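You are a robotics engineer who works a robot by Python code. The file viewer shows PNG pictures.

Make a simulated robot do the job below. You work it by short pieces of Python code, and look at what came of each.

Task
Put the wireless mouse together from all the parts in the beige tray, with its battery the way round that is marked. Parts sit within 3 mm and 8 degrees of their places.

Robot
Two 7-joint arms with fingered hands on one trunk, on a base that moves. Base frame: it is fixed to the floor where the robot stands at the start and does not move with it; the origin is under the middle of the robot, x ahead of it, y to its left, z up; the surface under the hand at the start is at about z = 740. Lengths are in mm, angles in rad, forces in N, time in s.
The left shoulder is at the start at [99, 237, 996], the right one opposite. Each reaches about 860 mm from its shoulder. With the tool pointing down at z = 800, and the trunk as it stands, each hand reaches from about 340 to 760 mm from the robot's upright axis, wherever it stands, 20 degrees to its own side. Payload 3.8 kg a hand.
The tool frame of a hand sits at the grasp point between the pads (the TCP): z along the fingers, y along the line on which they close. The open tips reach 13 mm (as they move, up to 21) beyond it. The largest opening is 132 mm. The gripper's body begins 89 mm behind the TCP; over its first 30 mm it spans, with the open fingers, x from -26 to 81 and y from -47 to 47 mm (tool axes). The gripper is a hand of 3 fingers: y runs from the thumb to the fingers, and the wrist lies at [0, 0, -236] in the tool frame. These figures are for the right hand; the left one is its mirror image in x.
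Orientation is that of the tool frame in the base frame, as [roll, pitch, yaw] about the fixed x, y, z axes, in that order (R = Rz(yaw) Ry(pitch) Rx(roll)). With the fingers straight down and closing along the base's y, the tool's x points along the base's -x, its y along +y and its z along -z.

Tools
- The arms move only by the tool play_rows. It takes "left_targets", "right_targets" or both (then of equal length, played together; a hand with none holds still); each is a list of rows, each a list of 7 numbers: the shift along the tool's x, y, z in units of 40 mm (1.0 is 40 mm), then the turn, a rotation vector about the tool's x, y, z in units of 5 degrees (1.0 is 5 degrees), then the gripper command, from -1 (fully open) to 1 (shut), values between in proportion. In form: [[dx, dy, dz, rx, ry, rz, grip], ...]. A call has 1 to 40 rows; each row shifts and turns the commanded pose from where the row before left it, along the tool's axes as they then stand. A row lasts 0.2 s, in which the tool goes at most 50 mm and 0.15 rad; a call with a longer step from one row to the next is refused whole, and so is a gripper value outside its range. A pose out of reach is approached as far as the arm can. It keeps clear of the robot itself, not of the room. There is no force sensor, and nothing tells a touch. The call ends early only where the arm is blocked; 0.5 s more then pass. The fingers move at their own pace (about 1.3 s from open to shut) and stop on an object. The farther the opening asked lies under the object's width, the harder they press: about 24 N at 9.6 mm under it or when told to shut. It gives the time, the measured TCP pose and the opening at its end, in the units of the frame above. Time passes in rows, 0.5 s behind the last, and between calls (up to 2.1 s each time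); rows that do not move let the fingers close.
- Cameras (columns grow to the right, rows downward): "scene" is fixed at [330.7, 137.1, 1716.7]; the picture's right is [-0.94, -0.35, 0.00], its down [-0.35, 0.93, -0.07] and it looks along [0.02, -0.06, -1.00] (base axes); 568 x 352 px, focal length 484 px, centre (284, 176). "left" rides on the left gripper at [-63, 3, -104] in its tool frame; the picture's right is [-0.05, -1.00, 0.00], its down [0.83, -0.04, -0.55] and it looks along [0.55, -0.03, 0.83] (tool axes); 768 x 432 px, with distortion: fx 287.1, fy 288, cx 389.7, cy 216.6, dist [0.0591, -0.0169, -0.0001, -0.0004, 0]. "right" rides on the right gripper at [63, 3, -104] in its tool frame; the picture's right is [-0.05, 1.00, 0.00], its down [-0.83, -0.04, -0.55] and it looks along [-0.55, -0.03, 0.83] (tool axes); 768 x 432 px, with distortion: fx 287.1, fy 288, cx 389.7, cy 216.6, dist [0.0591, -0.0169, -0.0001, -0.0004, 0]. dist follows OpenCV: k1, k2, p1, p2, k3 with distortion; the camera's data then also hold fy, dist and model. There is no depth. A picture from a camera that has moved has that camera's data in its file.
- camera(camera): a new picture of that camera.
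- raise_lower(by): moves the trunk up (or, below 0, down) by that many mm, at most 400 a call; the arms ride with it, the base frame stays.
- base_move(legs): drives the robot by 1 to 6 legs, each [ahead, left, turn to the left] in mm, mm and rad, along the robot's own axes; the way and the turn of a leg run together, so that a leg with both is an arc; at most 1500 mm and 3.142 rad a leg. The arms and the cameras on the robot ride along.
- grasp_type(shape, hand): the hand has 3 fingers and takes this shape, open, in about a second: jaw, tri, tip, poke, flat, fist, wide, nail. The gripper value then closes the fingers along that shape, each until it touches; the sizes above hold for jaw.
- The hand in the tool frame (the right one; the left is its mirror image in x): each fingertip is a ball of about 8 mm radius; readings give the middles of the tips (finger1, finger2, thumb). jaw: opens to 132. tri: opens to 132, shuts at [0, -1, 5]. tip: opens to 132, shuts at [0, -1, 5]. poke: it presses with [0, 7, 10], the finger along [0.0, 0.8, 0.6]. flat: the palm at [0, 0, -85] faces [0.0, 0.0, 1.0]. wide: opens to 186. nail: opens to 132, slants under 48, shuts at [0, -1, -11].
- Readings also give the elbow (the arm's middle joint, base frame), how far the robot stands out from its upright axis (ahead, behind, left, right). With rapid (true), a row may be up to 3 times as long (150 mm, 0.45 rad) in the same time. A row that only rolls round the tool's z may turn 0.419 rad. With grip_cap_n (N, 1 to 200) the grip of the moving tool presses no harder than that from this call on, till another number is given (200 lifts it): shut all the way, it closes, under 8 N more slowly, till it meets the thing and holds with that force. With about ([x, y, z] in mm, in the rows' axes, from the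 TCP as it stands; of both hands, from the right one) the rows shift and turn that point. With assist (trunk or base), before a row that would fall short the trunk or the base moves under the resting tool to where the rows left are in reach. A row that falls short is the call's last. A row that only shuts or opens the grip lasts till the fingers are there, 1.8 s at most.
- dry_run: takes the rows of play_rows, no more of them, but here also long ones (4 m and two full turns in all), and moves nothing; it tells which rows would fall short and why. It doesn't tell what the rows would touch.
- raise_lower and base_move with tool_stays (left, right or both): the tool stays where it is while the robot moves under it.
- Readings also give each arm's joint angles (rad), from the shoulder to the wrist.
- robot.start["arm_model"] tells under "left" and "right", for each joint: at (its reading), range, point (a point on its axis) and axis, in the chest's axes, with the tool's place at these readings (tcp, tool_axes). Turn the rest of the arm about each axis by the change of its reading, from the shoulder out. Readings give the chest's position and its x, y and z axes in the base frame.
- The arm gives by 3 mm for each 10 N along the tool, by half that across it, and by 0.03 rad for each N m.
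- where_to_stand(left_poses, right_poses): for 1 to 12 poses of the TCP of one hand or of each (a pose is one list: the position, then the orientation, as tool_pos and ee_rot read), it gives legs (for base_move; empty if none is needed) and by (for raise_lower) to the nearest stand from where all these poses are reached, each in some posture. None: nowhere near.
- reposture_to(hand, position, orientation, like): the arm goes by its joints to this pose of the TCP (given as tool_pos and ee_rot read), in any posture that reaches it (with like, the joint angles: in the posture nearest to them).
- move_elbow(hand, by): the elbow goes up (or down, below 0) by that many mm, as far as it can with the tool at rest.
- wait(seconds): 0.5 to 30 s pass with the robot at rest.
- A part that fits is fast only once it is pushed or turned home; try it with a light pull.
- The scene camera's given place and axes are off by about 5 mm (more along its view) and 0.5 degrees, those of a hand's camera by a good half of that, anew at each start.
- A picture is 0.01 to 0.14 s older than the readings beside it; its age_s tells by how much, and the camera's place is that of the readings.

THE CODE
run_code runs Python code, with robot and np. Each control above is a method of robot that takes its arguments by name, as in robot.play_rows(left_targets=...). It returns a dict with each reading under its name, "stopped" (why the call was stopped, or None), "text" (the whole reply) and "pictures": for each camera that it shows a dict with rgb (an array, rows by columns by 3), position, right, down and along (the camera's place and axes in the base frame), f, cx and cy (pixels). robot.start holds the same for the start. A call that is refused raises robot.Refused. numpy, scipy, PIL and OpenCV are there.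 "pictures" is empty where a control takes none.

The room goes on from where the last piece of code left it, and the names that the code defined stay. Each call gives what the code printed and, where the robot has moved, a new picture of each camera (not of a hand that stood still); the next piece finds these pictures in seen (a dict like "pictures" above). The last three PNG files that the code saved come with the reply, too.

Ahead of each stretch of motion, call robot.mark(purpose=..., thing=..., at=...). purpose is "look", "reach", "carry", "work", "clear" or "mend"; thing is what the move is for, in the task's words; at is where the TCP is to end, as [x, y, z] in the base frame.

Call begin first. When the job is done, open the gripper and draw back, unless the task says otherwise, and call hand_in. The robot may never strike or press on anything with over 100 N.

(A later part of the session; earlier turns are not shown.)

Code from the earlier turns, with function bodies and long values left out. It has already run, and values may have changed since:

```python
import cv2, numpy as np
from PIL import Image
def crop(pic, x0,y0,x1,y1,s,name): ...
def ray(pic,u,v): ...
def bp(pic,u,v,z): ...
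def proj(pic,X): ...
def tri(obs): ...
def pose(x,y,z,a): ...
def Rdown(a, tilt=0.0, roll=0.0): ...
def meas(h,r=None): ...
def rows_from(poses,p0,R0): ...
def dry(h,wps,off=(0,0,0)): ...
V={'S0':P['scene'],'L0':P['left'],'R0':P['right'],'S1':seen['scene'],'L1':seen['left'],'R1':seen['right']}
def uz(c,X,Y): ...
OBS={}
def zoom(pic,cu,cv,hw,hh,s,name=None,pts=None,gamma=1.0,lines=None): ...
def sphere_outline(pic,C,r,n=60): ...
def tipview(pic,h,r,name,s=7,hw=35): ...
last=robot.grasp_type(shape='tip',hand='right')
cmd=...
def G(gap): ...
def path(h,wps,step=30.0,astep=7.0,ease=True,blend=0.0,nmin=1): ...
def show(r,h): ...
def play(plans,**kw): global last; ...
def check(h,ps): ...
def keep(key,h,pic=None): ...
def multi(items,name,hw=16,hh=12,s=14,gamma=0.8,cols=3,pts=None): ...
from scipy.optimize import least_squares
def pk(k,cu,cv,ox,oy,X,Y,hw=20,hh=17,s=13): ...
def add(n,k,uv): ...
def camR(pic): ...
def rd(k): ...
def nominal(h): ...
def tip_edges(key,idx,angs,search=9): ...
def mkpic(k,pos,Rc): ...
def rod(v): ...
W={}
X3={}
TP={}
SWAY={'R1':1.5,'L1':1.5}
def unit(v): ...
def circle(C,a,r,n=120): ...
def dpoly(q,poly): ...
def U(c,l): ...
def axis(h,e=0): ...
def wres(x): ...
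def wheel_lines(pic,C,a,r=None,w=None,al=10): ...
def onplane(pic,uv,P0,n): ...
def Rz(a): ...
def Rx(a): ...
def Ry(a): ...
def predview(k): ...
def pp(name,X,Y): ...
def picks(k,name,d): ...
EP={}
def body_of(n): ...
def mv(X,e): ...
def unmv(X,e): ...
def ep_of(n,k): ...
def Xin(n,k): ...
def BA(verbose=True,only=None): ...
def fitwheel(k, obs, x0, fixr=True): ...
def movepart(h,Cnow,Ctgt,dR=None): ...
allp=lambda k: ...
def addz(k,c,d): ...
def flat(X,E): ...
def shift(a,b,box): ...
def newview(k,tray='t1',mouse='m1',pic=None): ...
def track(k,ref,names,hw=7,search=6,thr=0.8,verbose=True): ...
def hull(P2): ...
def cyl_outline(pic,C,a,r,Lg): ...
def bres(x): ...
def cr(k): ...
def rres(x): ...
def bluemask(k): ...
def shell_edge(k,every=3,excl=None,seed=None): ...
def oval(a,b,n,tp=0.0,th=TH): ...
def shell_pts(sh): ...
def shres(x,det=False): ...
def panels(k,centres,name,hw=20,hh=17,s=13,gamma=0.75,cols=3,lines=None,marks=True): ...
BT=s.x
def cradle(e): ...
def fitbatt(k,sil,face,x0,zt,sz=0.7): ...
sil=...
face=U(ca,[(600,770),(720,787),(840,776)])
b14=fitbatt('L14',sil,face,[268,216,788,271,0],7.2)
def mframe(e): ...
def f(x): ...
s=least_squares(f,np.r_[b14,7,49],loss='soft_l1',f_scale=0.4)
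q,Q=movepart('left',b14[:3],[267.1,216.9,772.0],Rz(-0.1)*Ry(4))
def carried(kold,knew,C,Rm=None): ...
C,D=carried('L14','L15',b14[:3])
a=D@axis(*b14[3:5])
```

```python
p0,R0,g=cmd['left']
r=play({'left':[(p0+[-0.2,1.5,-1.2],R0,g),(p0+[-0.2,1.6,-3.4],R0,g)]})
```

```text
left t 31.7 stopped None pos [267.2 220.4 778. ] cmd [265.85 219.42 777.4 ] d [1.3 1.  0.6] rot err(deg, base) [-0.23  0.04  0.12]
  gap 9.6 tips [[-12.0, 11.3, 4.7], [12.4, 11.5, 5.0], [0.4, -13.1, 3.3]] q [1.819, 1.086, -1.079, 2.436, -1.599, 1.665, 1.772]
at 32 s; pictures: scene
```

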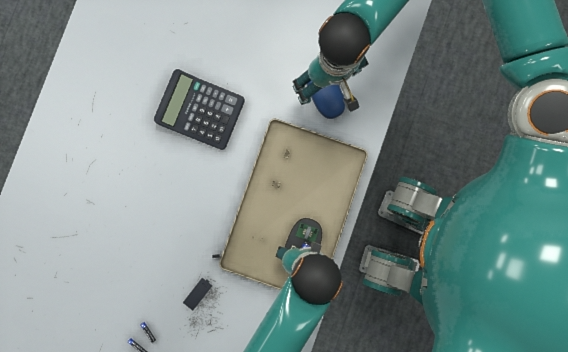

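```python
OBS['t_fb_p'].pop('L15',None)
addz('L15',(342,195,12),dict(fk_rm=(564,831),fk_fm=(553,966)))
def lcheck(k,ref,mouse='m2'):
    newview(k,'t2',mouse);SWAY[k]=1.5
    track(k,ref,['so_rp','m_pcb_fm','fk_fm','fk_rm','post_n','post_f','si_mp','si_mm'],hw=6,search=7,thr=0.8)
    BA(verbose=False);print(EP)
    C,D=carried('L14',k,b14[:3]);a=D@axis(*b14[3:5]);print('battery',C,a,'minus face',C-a*BT[5]/2,'cradle',cradle(mouse),'err',TP[k][0]-cmd['left'][0])
    print('in hand',shift(V['L14'],V[k],(388,157,410,245)))
    Image.fromarray(np.hstack([zoom(W[k],397,v,33,35,12,gamma=0.55,pts=allp(k),lines=[cyl_outline(W[k],C,a,BT[4],BT[5])]) for v in (140,250)])).save('a.png')
lcheck('L16','L15')
```

```text
L16 {'so_rp': ([2.9, -0.8], 0.97), 'm_pcb_fm': ([1.3, -0.8], 0.96), 'fk_fm': ([2.1, -0.4], 0.96), 'fk_rm': ([2.4, -0.7], 0.97), 'post_n': ([3.4, -1.1], 0.99), 'post_f': ([3.8, -0.9], 1.0), 'si_mp': ([2.0, 0.4], 0.97), 'si_mm': ([2.2, -0.3], 0.99)}
{'m1': array([0.216, 0.882, 6.711]), 't1': array([-0.079,  1.239,  3.559]), 't2': array([0.132, 1.462, 5.341]), 'm2': array([ 0.171, -2.505, -8.919])}
battery [267.449 217.532 770.564] [ 0.016 -1.     0.003] minus face [267.059 242.062 770.502] cradle [267.166 216.113 758.294] err [0.415 0.238 0.209]
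in hand (0.983, array([-0.432,  0.071], dtype=float32))
at 32 s; pictures: a.png
```

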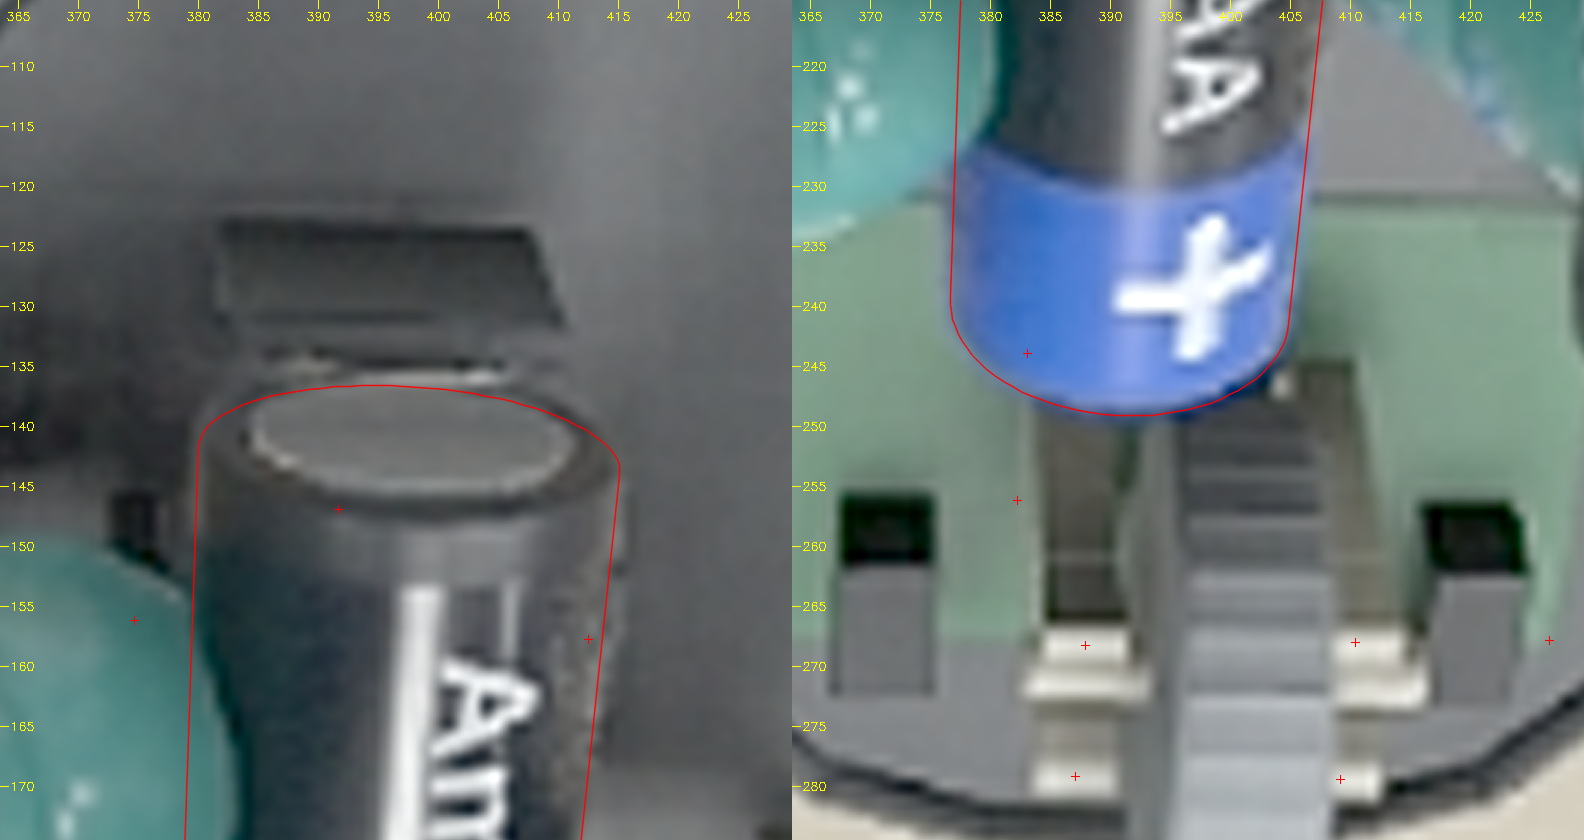

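```python
p0,R0,g=cmd['left']
r=play({'left':[(p0+[-0.1,-0.6,-0.8],R0,g),(p0+[-0.1,-0.6,-2.6],R0,g),(p0+[-0.1,-0.6,-4.4],R0,g)]})
```

```text
left t 32.8 stopped None pos [265.5 219.1 773.9] cmd [265.75 218.82 773.  ] d [-0.3  0.3  0.9] rot err(deg, base) [-0.12  0.04  0.12]
  gap 8.8 tips [[-12.0, 11.3, 4.7], [12.4, 11.5, 5.0], [-0.5, -12.5, 4.4]] q [1.813, 1.079, -1.086, 2.436, -1.611, 1.665, 1.775]
at 33 s; pictures: scene, left
```

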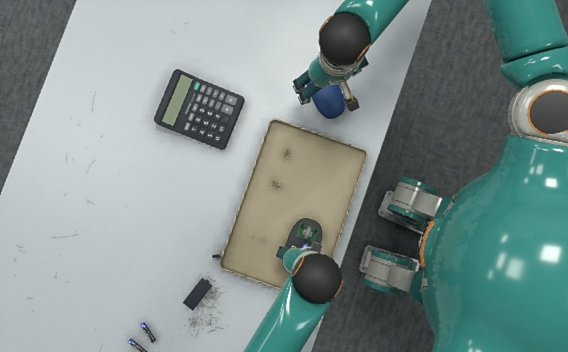

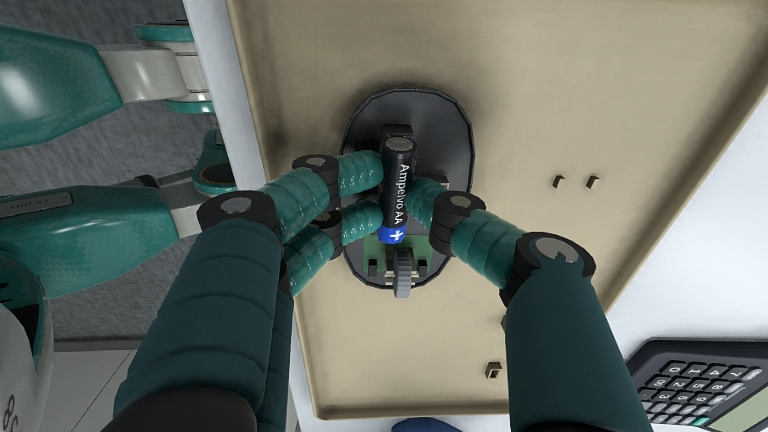

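```python
EP['m3']=EP['m2'].copy()
lcheck('L17','L16','m3')
```

```text
L17 {'so_rp': ([-0.6, -1.0], 0.96), 'm_pcb_fm': ([-0.7, -1.0], 0.98), 'fk_fm': ([-0.3, -1.1], 0.96), 'fk_rm': ([-0.3, -1.1], 0.98), 'post_n': ([-0.9, -0.7], 0.99), 'post_f': ([-0.6, -1.0], 0.99), 'si_mp': ([-0.2, -0.3], 0.97), 'si_mm': ([0.1, -1.0], 0.98)}
{'m1': array([0.24 , 0.883, 7.079]), 't1': array([-0.08 ,  1.236,  3.565]), 't2': array([0.142, 1.49 , 5.548]), 'm2': array([ 0.215, -2.46 , -8.467]), 'm3': array([  0.147,  -2.235, -10.543])}
battery [266.846 216.879 767.296] [ 0.015 -1.     0.   ] minus face [266.467 241.409 767.291] cradle [267.127 216.402 758.299] err [-0.077  0.216  1.317]
in hand (0.705, array([ 1.398, -3.256], dtype=float32))
at 33 s; pictures: a.png
```

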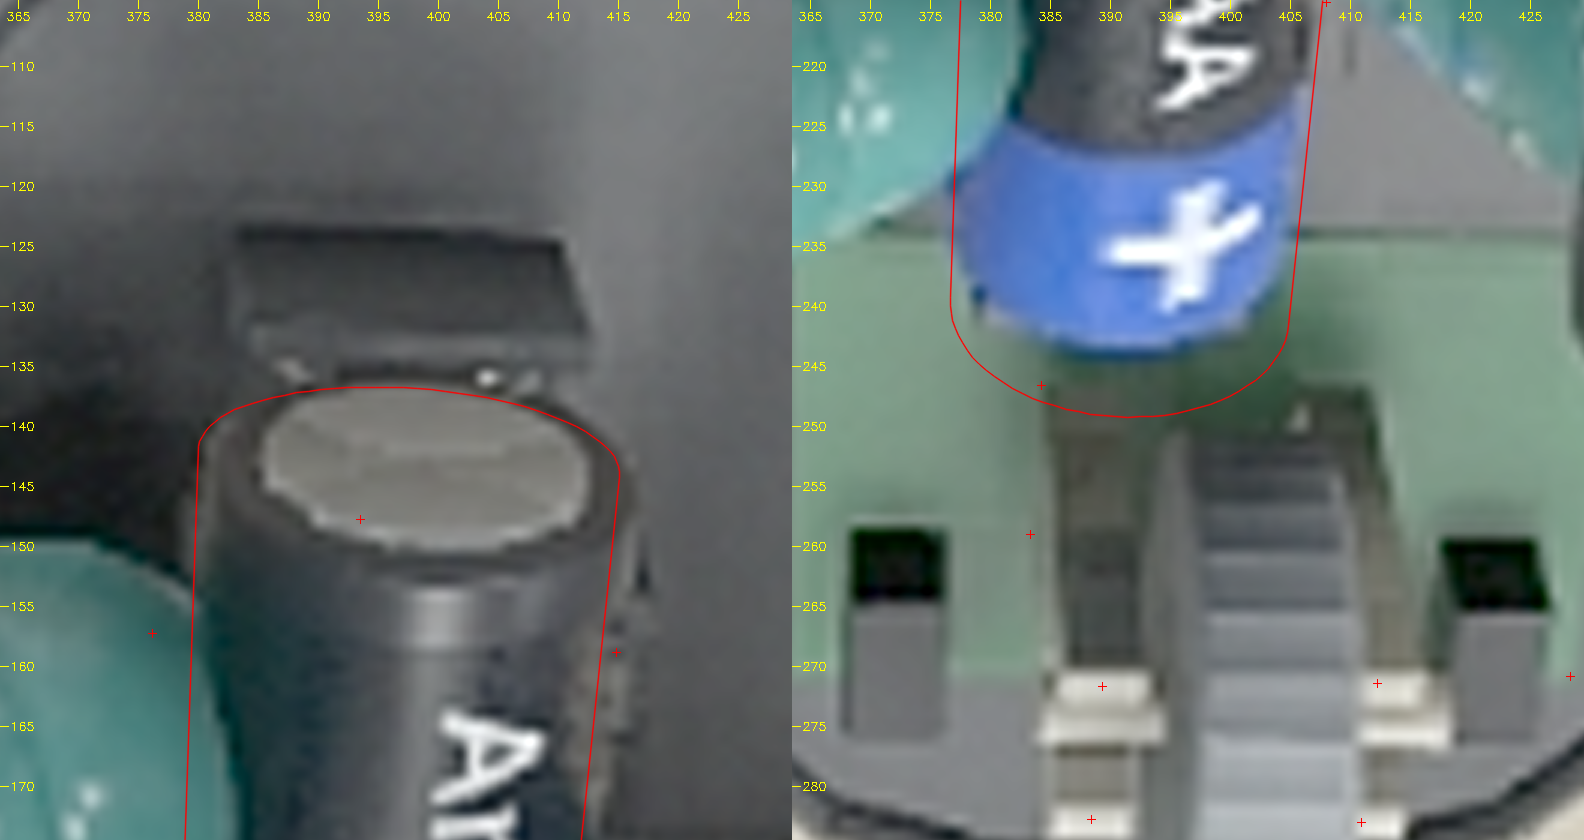

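```python
zoom(W['L17'],395,190,35,70,9,'a.png',gamma=0.55)
cA=(364,105,12);cB=(364,215,12)
sil17=np.vstack([U(cA,[(212,470),(270,405),(390,380),(560,412),(635,490)]),U(cB,[(951-792,225),(975-792,285),(1040-792,332),(1120-792,351),(1200-792,338),(1262-792,298),(1293-792,220),(1307-792,100)])])
face17=U(cA,[(300,548),(440,576),(570,555)])
b17=fitbatt('L17',sil17,face17,[267,217,767,271,-6],7.2)
a=axis(*b17[3:5]);print('minus face',b17[:3]-a*BT[5]/2,'plus face',b17[:3]+a*BT[5]/2)
cc=cradle('m3');print('cradle',cc,'plate inner',cc[1]-25.6,'spring tip',cc[1]+25.3)
zoom(W['L17'],395,190,35,70,9,'b.png',gamma=0.55,lines=[cyl_outline(W['L17'],b17[:3],a,BT[4],BT[5]),proj(W['L17'],circle(b17[:3]-a*BT[5]/2,a,BT[4]))])
Image.fromarray(np.hstack([zoom(W[k],*c,14,17,24,gamma=0.5) for k,c in [('R9',(521,95)),('L14',(386,118))]])).save('c.png')
```

```text
a.png crop (360, 120, 9)
L17 batt [267.21 216.86 765.34 270.69  -6.63] in tool [ 2.18 -1.03  9.05] res 0.26 sd [0.08 0.22 0.41 0.15 0.34]
minus face [266.92  241.223 768.173] plus face [267.506 192.488 762.509]
cradle [267.127 216.402 758.299] plate inner 190.80159637621713 spring tip 241.70159637621714
b.png crop (360, 120, 9)
at 33 s; pictures: a.png, b.png, c.png
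```

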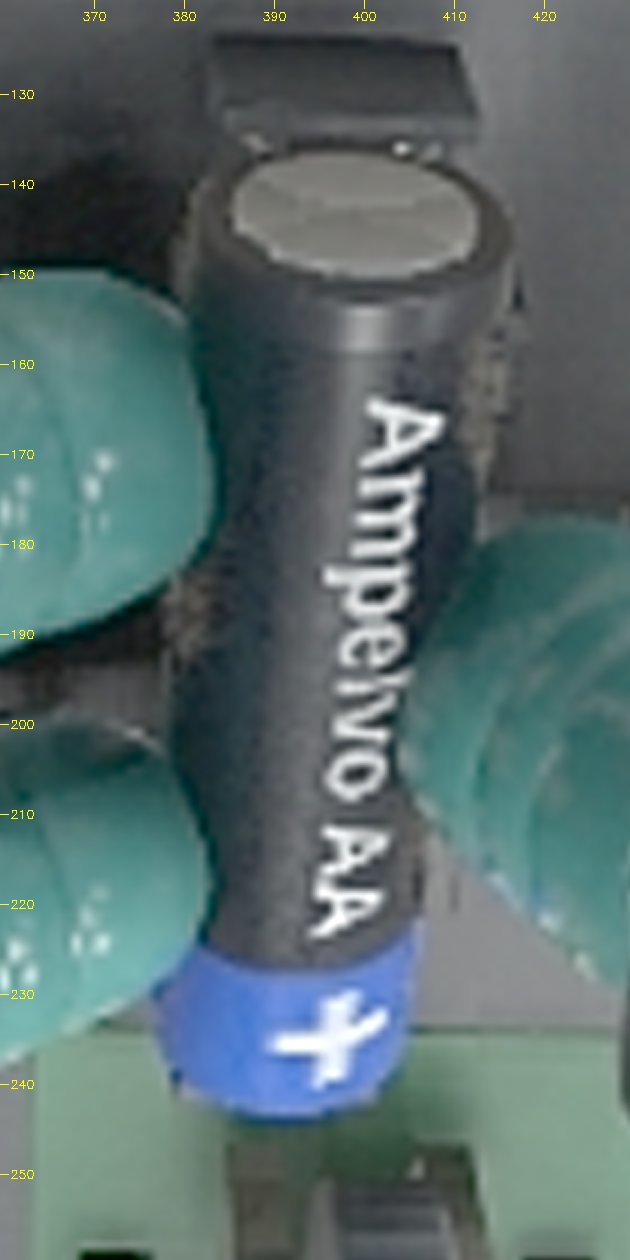

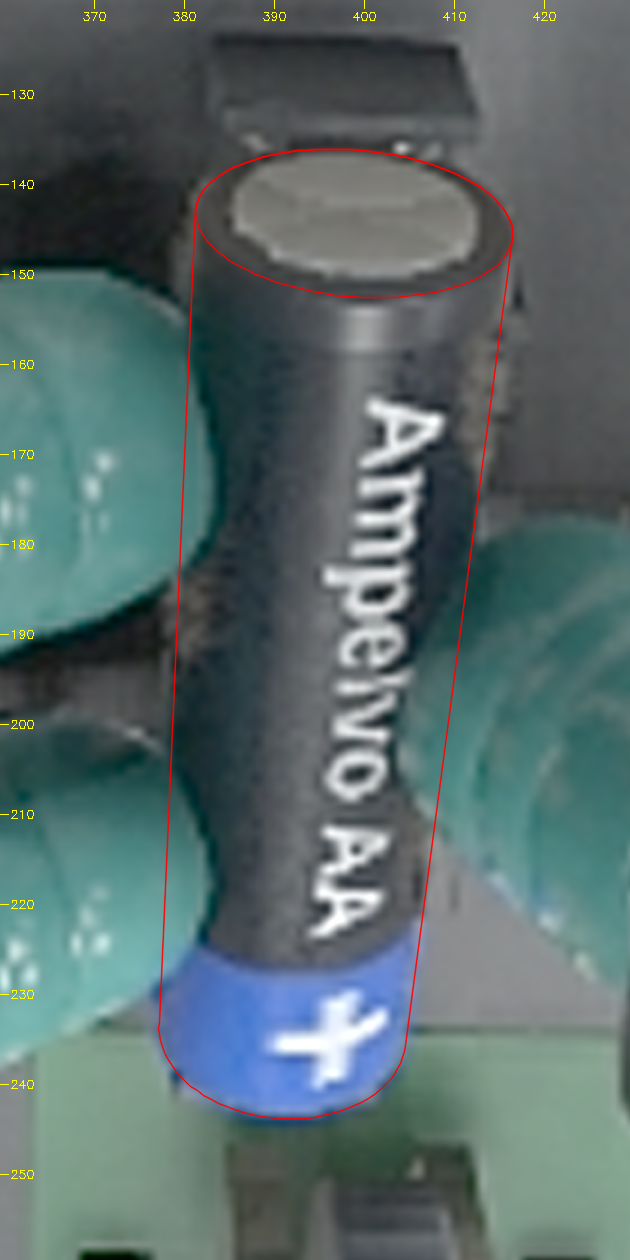

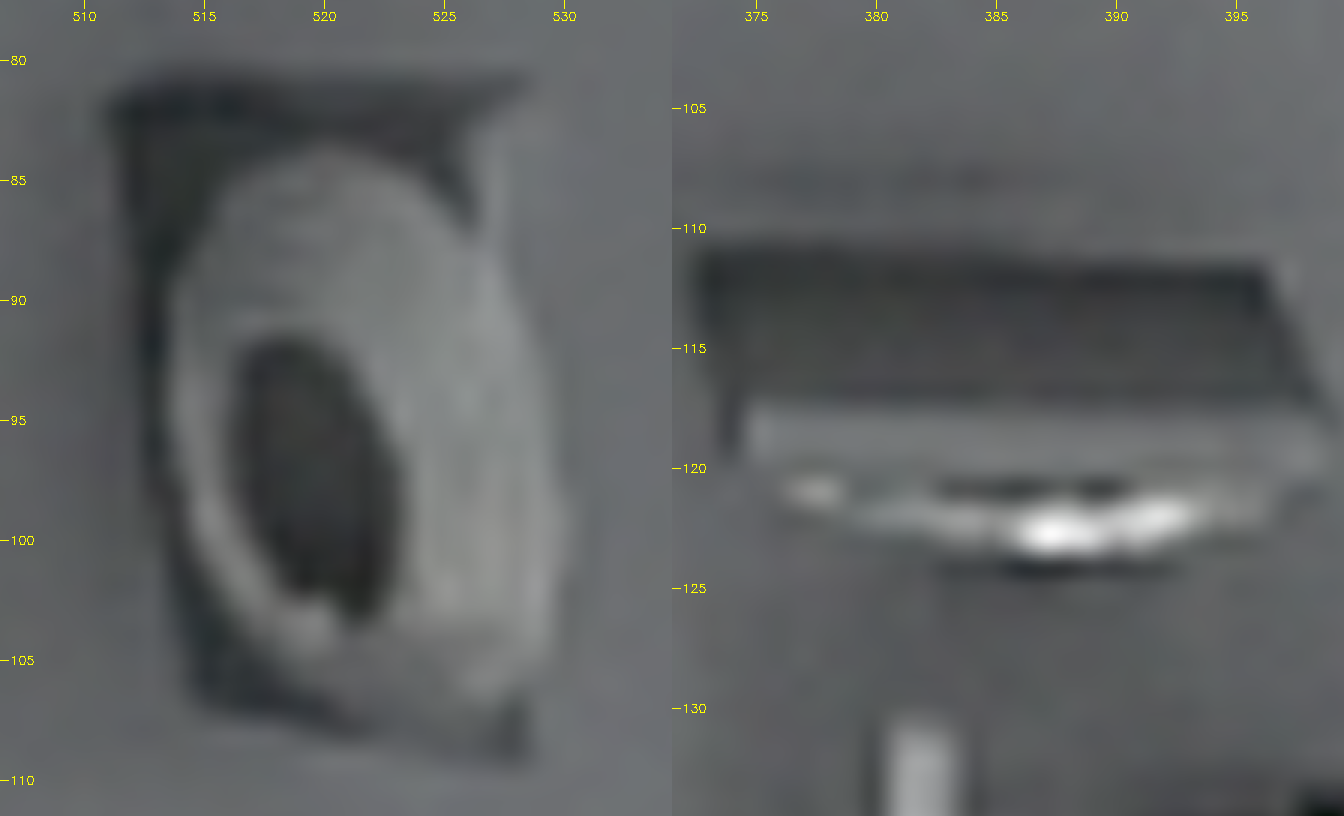

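```python
robot.mark(purpose='mend',thing='battery',at=[265.8,217.5,772.5])
p0,R0,g=cmd['left']
Em=np.array([266.9,242.0,762.0])
# Rx(-) raises the front (-y) end
q,Q=movepart('left',Em,Em+[0.2,0,3.2],Rx(-2.0))
print(q,Q.apply([1,0,0]))
r=play({'left':[(p0+(q-p0)*0.6,Rx(-1.0)*R0,g),(q,Q,g),(q+[0,-0.8,0],Q,g),(q+[0,-1.6,0],Q,g)]})
```

```text
[265.953 219.218 777.006] [ 0.016 -0.999  0.036]
left t 34.0 stopped None pos [266.5 217.5 775.4] cmd [265.95 217.62 777.01] d [ 0.5 -0.1 -1.6] rot err(deg, base) [0.04 0.18 0.11]
  gap 8.5 tips [[-12.0, 11.3, 4.7], [12.4, 11.5, 5.0], [-0.5, -12.5, 4.4]] q [1.799, 1.103, -1.065, 2.442, -1.606, 1.637, 1.756]
at 34 s; pictures: scene
```

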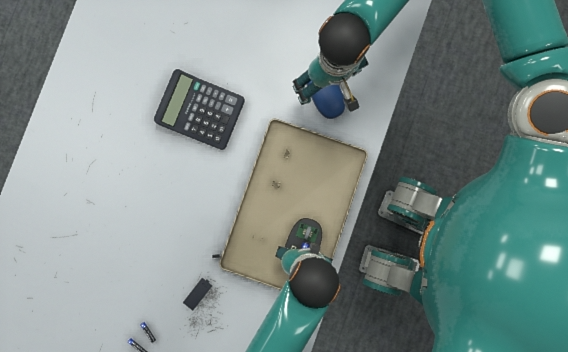

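```python
EP['m4']=EP['m3'].copy()
def lcheck(k,ref,mouse,kb,b):
    newview(k,'t2',mouse);SWAY[k]=1.5
    track(k,ref,['so_rp','m_pcb_fm','fk_fm','fk_rm','post_n','post_f','si_mp','si_mm'],hw=6,search=7,thr=0.8,verbose=False)
    BA(verbose=False);print({e:EP[e].round(1) for e in list(EP)[-3:]})
    C,D=carried(kb,k,b[:3]);a=D@axis(*b[3:5]);print('battery',C,a,'minus face',C-a*BT[5]/2,'plus face',C+a*BT[5]/2,'cradle',cradle(mouse),'err',TP[k][0]-cmd['left'][0])
    print('in hand',shift(V[kb],V[k],(388,157,410,245)))
    Image.fromarray(np.hstack([zoom(W[k],397,v,33,35,12,gamma=0.55,pts=allp(k),lines=[cyl_outline(W[k],C,a,BT[4],BT[5])]) for v in (140,250)])).save('a.png')
lcheck('L18','L17','m4','L17',b17)
zoom(W['L18'],397,134,24,18,24,'b.png',gamma=0.5)
```

```text
{'m2': array([ 0.2, -2.5, -8.1]), 'm3': array([  0.2,  -2.2, -10.2]), 'm4': array([  0.2,  -2.3, -11.3])}
battery [268.377 215.731 767.512] [ 0.012 -0.996 -0.083] minus face [268.081 240.178 769.55 ] plus face [268.674 191.285 765.473] cradle [267.108 216.272 758.288] err [ 0.86   0.497 -0.683]
in hand (0.85, array([-0.501, -0.23 ], dtype=float32))
b.png crop (373, 116, 24)
at 34 s; pictures: a.png, b.png
```

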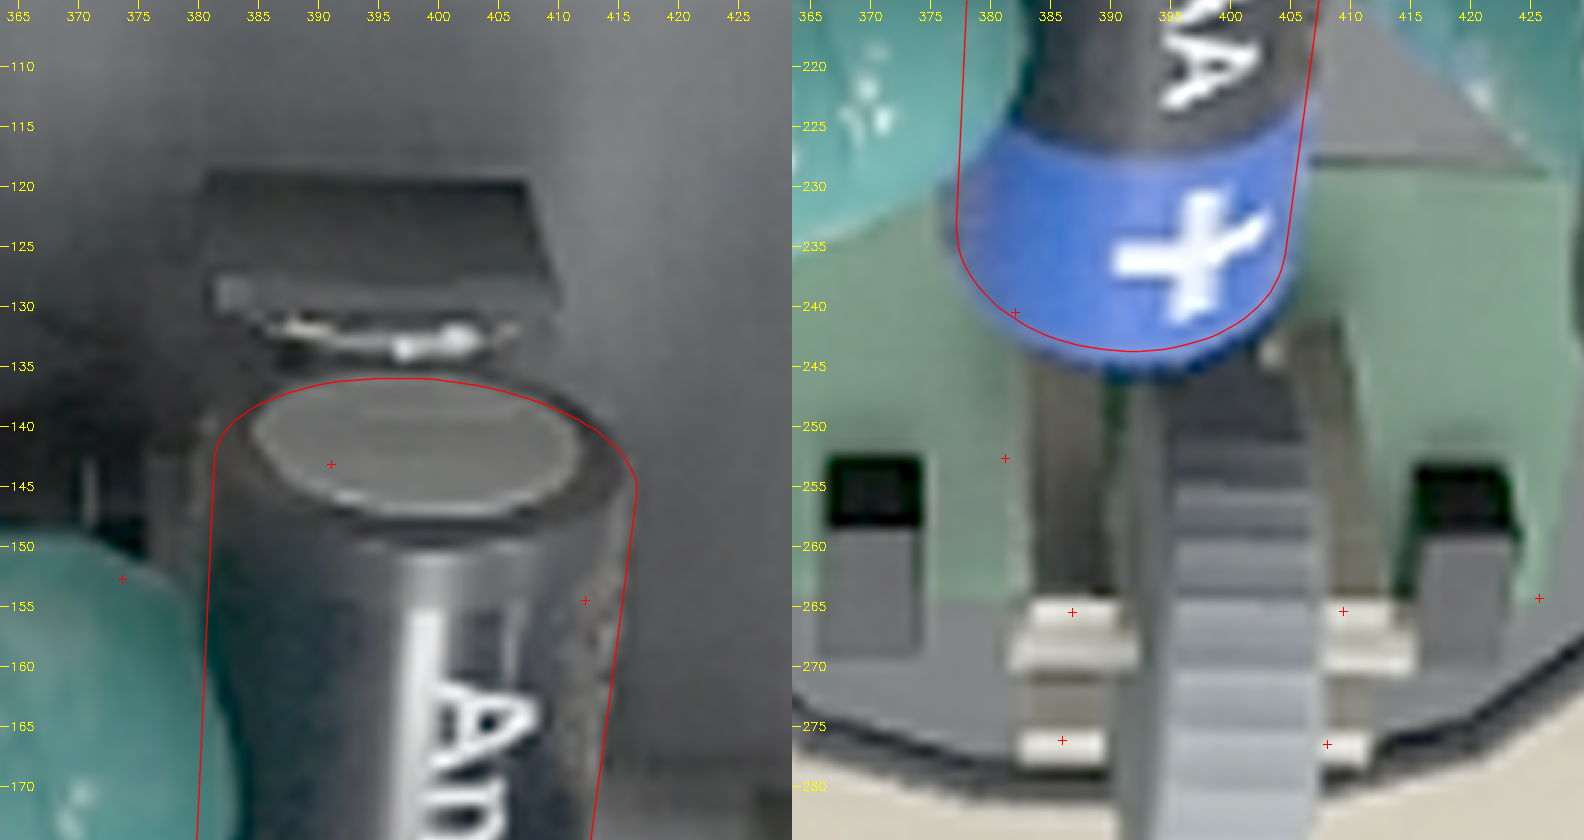

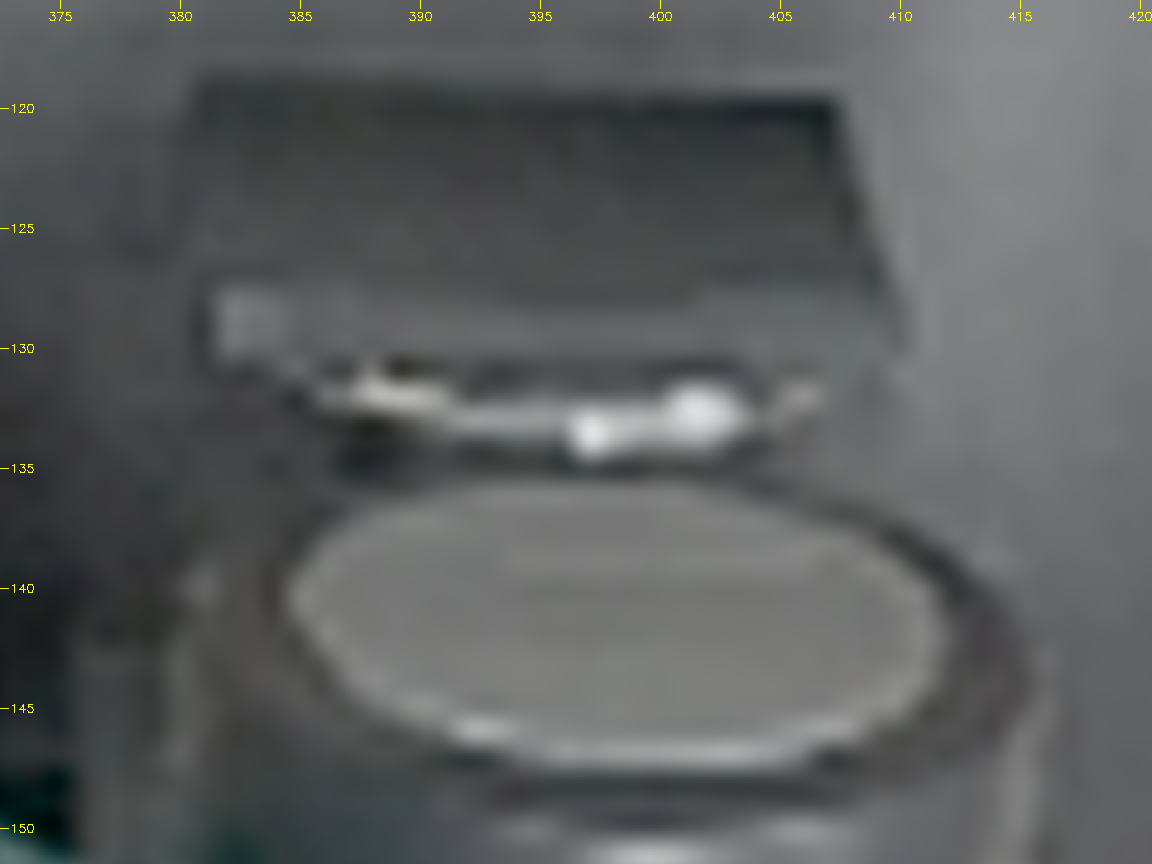

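```python
c18=(373,116,24)
sil18=np.vstack([U(c18,[(205,610),(300,505),(600,468),(880,510),(1025,640)]),U(cB,[(945-792,215),(965-792,290),(1040-792,350),(1130-792,372),(1220-792,352),(1280-792,300),(1305-792,210),(1316-792,100)])])
face18=U(c18,[(430,790),(640,822),(860,800)])
b18=fitbatt('L18',sil18,face18,[267,217,767,271,-3],7.6)
a=axis(*b18[3:5]);print('minus face',b18[:3]-a*BT[5]/2,'plus face',b18[:3]+a*BT[5]/2)
cc=cradle('m4');print('cradle',cc,'plate inner',cc[1]-25.6,'spring tip',cc[1]+25.3,mframe('m4'))
print('spring tip seen',[bp(W['L18'],398,134.5,z).round(2) for z in (761,762.5,764)],'wall top inner',bp(W['L18'],383,130.7,762.4))
zoom(W['L18'],395,190,35,70,9,'b.png',gamma=0.55,lines=[cyl_outline(W['L18'],b18[:3],a,BT[4],BT[5]),proj(W['L18'],circle(b18[:3]-a*BT[5]/2,a,BT[4]))])
```

```text
L18 batt [268.2  216.49 768.71 270.95  -2.21] in tool [ 1.38 -0.98  7.73] res 0.37 sd [0.08 0.21 0.36 0.21 0.34]
minus face [267.792 241.    769.656] plus face [268.608 191.977 767.761]
cradle [267.108 216.272 758.288] plate inner 190.6718704869492 spring tip 241.5718704869492 270.5512640362896
spring tip seen [array([268.23, 240.81, 761.  ]), array([268.08, 241.35, 762.5 ]), array([267.93, 241.89, 764.  ])] wall top inner [261.839 242.547 762.4  ]
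b.png crop (360, 120, 9)
at 34 s; pictures: b.png
```

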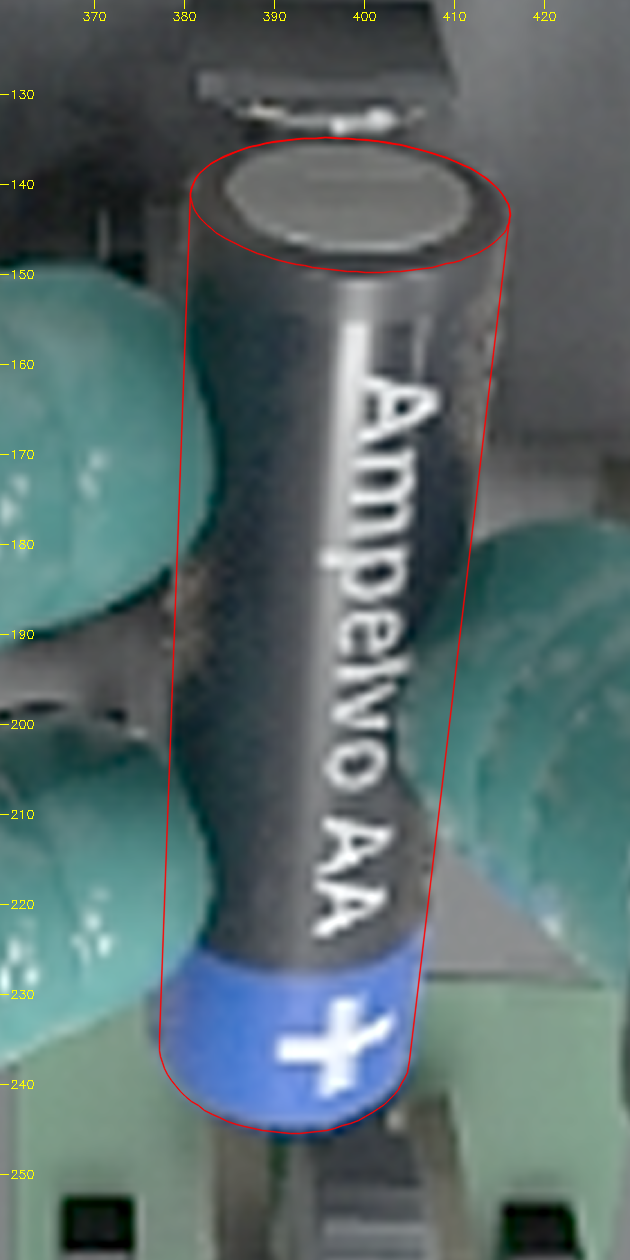

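```python
robot.mark(purpose='carry',thing='battery',at=[265.3,217.5,772])
p0,R0,g=cmd['left']
r=play({'left':[(p0+[-0.5,0,-1.2],R0,g),(p0+[-0.6,0,-2.8],R0,g),(p0+[-0.6,0,-4.4],R0,g)]})
```

```text
left t 35.0 stopped None pos [266.  218.5 772.6] cmd [265.35 217.62 772.61] d [ 0.6  0.9 -0. ] rot err(deg, base) [0.1  0.01 0.12]
  gap 8.8 tips [[-11.9, 12.4, 5.8], [12.4, 11.5, 5.0], [-0.5, -12.5, 4.4]] q [1.791, 1.1, -1.07, 2.443, -1.62, 1.635, 1.758]
at 35 s; pictures: scene, left
```

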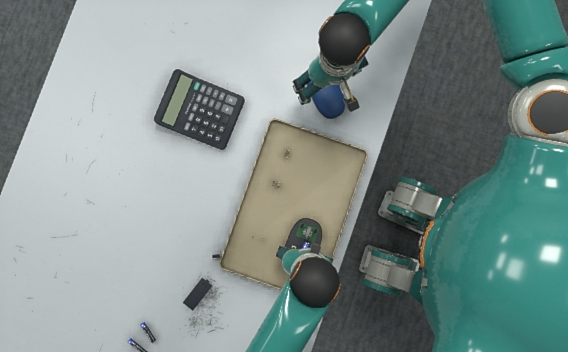

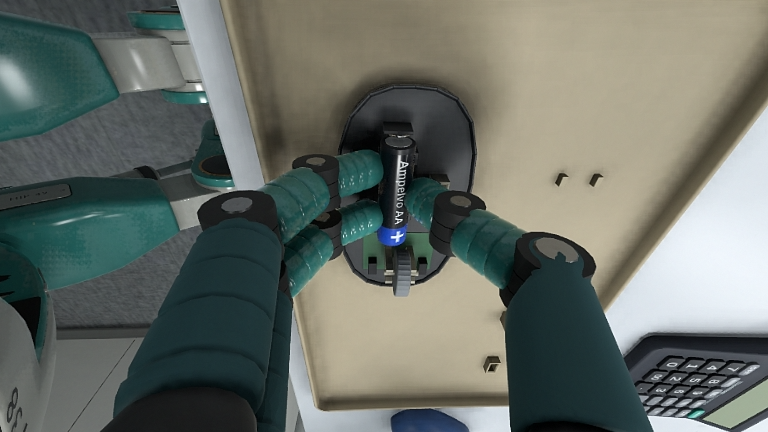

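```python
EP['m5']=EP['m4'].copy()
lcheck('L19','L18','m5','L18',b18)
zoom(W['L19'],397,134,24,18,24,'b.png',gamma=0.5)
```

```text
{'m3': array([  0.2,  -2.2, -10. ]), 'm4': array([  0.2,  -2.3, -11.1]), 'm5': array([ 0.2, -2.4, -9.4])}
battery [267.175 216.255 765.243] [ 0.017 -0.999 -0.039] minus face [266.76  240.766 766.197] plus face [267.59  191.744 764.289] cradle [267.054 216.21  758.256] err [0.489 0.366 0.242]
in hand (0.984, array([-0.129,  0.226], dtype=float32))
b.png crop (373, 116, 24)
at 35 s; pictures: a.png, b.png
```

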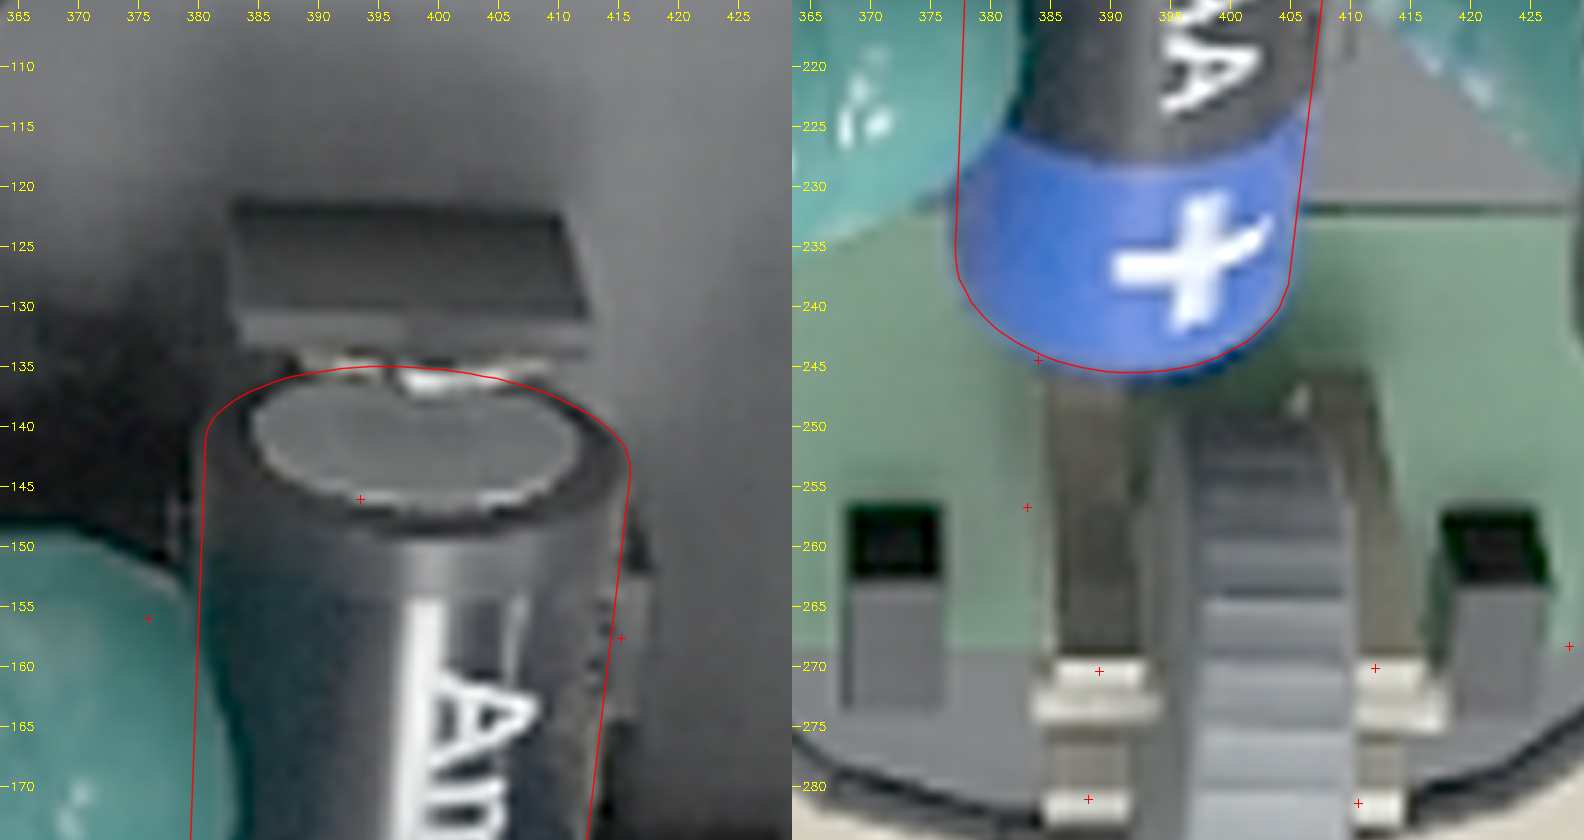

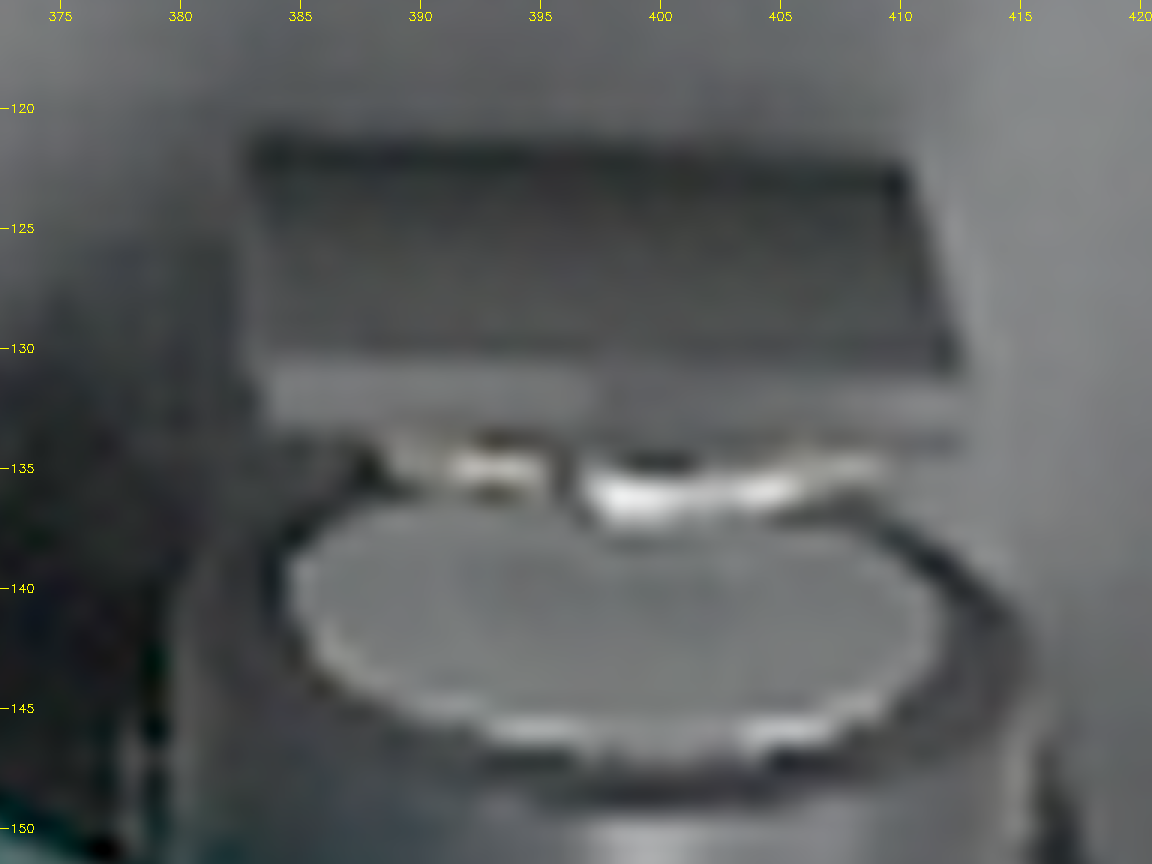

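```python
p0,R0,g=cmd['left']
p1=p0+[0,0,-1.5]
RP=Rdown(270.6)
r=play({'left':[(p1,R0,g),(p1,R0,G(19))]})
robot.mark(purpose='work',thing='battery',at=[284.5,216.2,777])
cc=cradle('m5')
top=np.array([cc[0]+17.8-0.4,cc[1]-0.3,787])
ps=[(p1+[0,0,5],R0,G(19)),(p1+[2,0,12],R0,G(19)),(p1+[10,-0.7,16],Ry(-1.5)*Rx(-1)*RP,G(19)),(top,RP,G(19))]
r=play({'left':ps})
```

```text
left t 36.3 stopped None pos [264.6 217.8 771.7] cmd [265.35 217.62 771.11] d [-0.8  0.2  0.6] rot err(deg, base) [0.1  0.01 0.12]
  gap 18.7 tips [[-12.0, 16.7, 5.3], [12.4, 16.7, 4.7], [-0.2, -17.0, 3.2]] q [1.789, 1.098, -1.073, 2.445, -1.625, 1.634, 1.759]
left t 37.5 stopped None pos [285.  217.  785.9] cmd [284.45 215.91 787.  ] d [ 0.5  1.1 -1.1] rot err(deg, base) [ 0.17 -0.15  0.13]
  gap 18.3 tips [[-11.9, 18.6, 5.0], [11.9, 18.1, 5.3], [-0.3, -17.7, 3.5]] q [1.843, 1.079, -1.075, 2.327, -1.532, 1.67, 1.676]
at 38 s; pictures: scene, left
```

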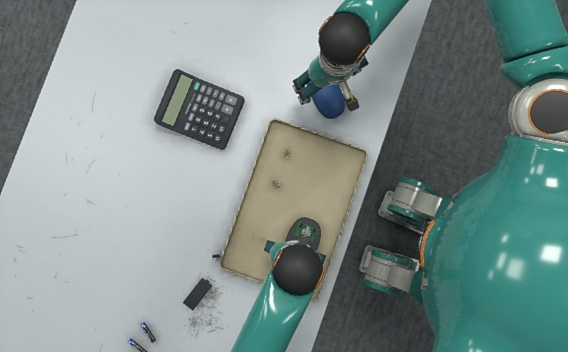

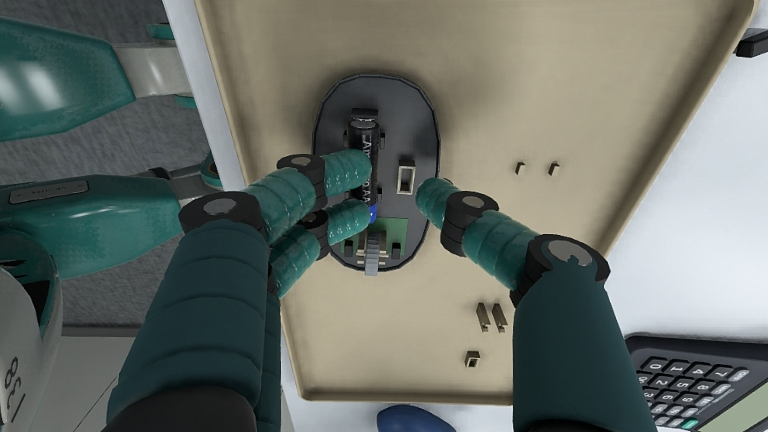

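```python
EP['m6']=EP['m5'].copy();newview('L20','t2','m6');SWAY['L20']=1.5
track('L20','L14',['so_rp','so_rm','post_n','post_f','si_mp','si_mm','t_fb_p','t_fb_m'],hw=6,search=8,thr=0.8)
track('L20','L19',['m_pcb_fm','fk_fm','fk_rm'],hw=6,search=8,thr=0.8)
BA(verbose=False);print({e:EP[e].round(1) for e in list(EP)[-3:]})
cc=cradle('m6');hm=mframe('m6');a=axis(hm);seatC=np.r_[(cc-0.6*a)[:2],X3['plus'][2]+7.0]
p,R=TP['L20'];print(cc,hm,seatC,[ (p+R@t).round(1) for t in last['left_fingertips']])
zoom(W['L20'],382,150,48,52,11,'a.png',gamma=0.5,pts=allp('L20'),lines=[cyl_outline(W['L20'],seatC,a,BT[4],BT[5]),proj(W['L20'],circle(seatC-a*BT[5]/2,a,BT[4]))])
zoom(W['L20'],380,232,48,48,11,'b.png',gamma=0.5,pts=allp('L20'),lines=[cyl_outline(W['L20'],seatC,a,BT[4],BT[5])])
```

```text
L20 {'so_rp': ([7.0, -0.8], 0.88), 'so_rm': ([7.3, -1.2], 0.91), 'post_n': ([-0.0, -1.6], 0.95), 'post_f': ([-0.2, -1.5], 0.98), 'si_mp': ([-0.0, -1.4], 0.92), 'si_mm': ([0.0, -2.3], 0.96), 't_fb_p': ([-0.3, -2.0], 0.99), 't_fb_m': ([-0.5, -0.4], 0.98)}
L20 {'m_pcb_fm': ([3.7, -3.0], 0.92), 'fk_rm': ([5.9, -2.0], 0.87)}
{'m4': array([  0.2,  -2.2, -10.3]), 'm5': array([ 0.2, -2.4, -8.6]), 'm6': array([  3.2,  -2.1, -28.4])}
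[270.342 216.649 758.217] 269.51189413075036 [270.347 217.249 759.654] [array([266.1, 228.4, 781.8]), array([266.9, 204.6, 781.5]), array([302.5, 217.2, 783.4])]
a.png crop (334, 98, 11)
b.png crop (332, 184, 11)
at 38 s; pictures: a.png, b.png
```

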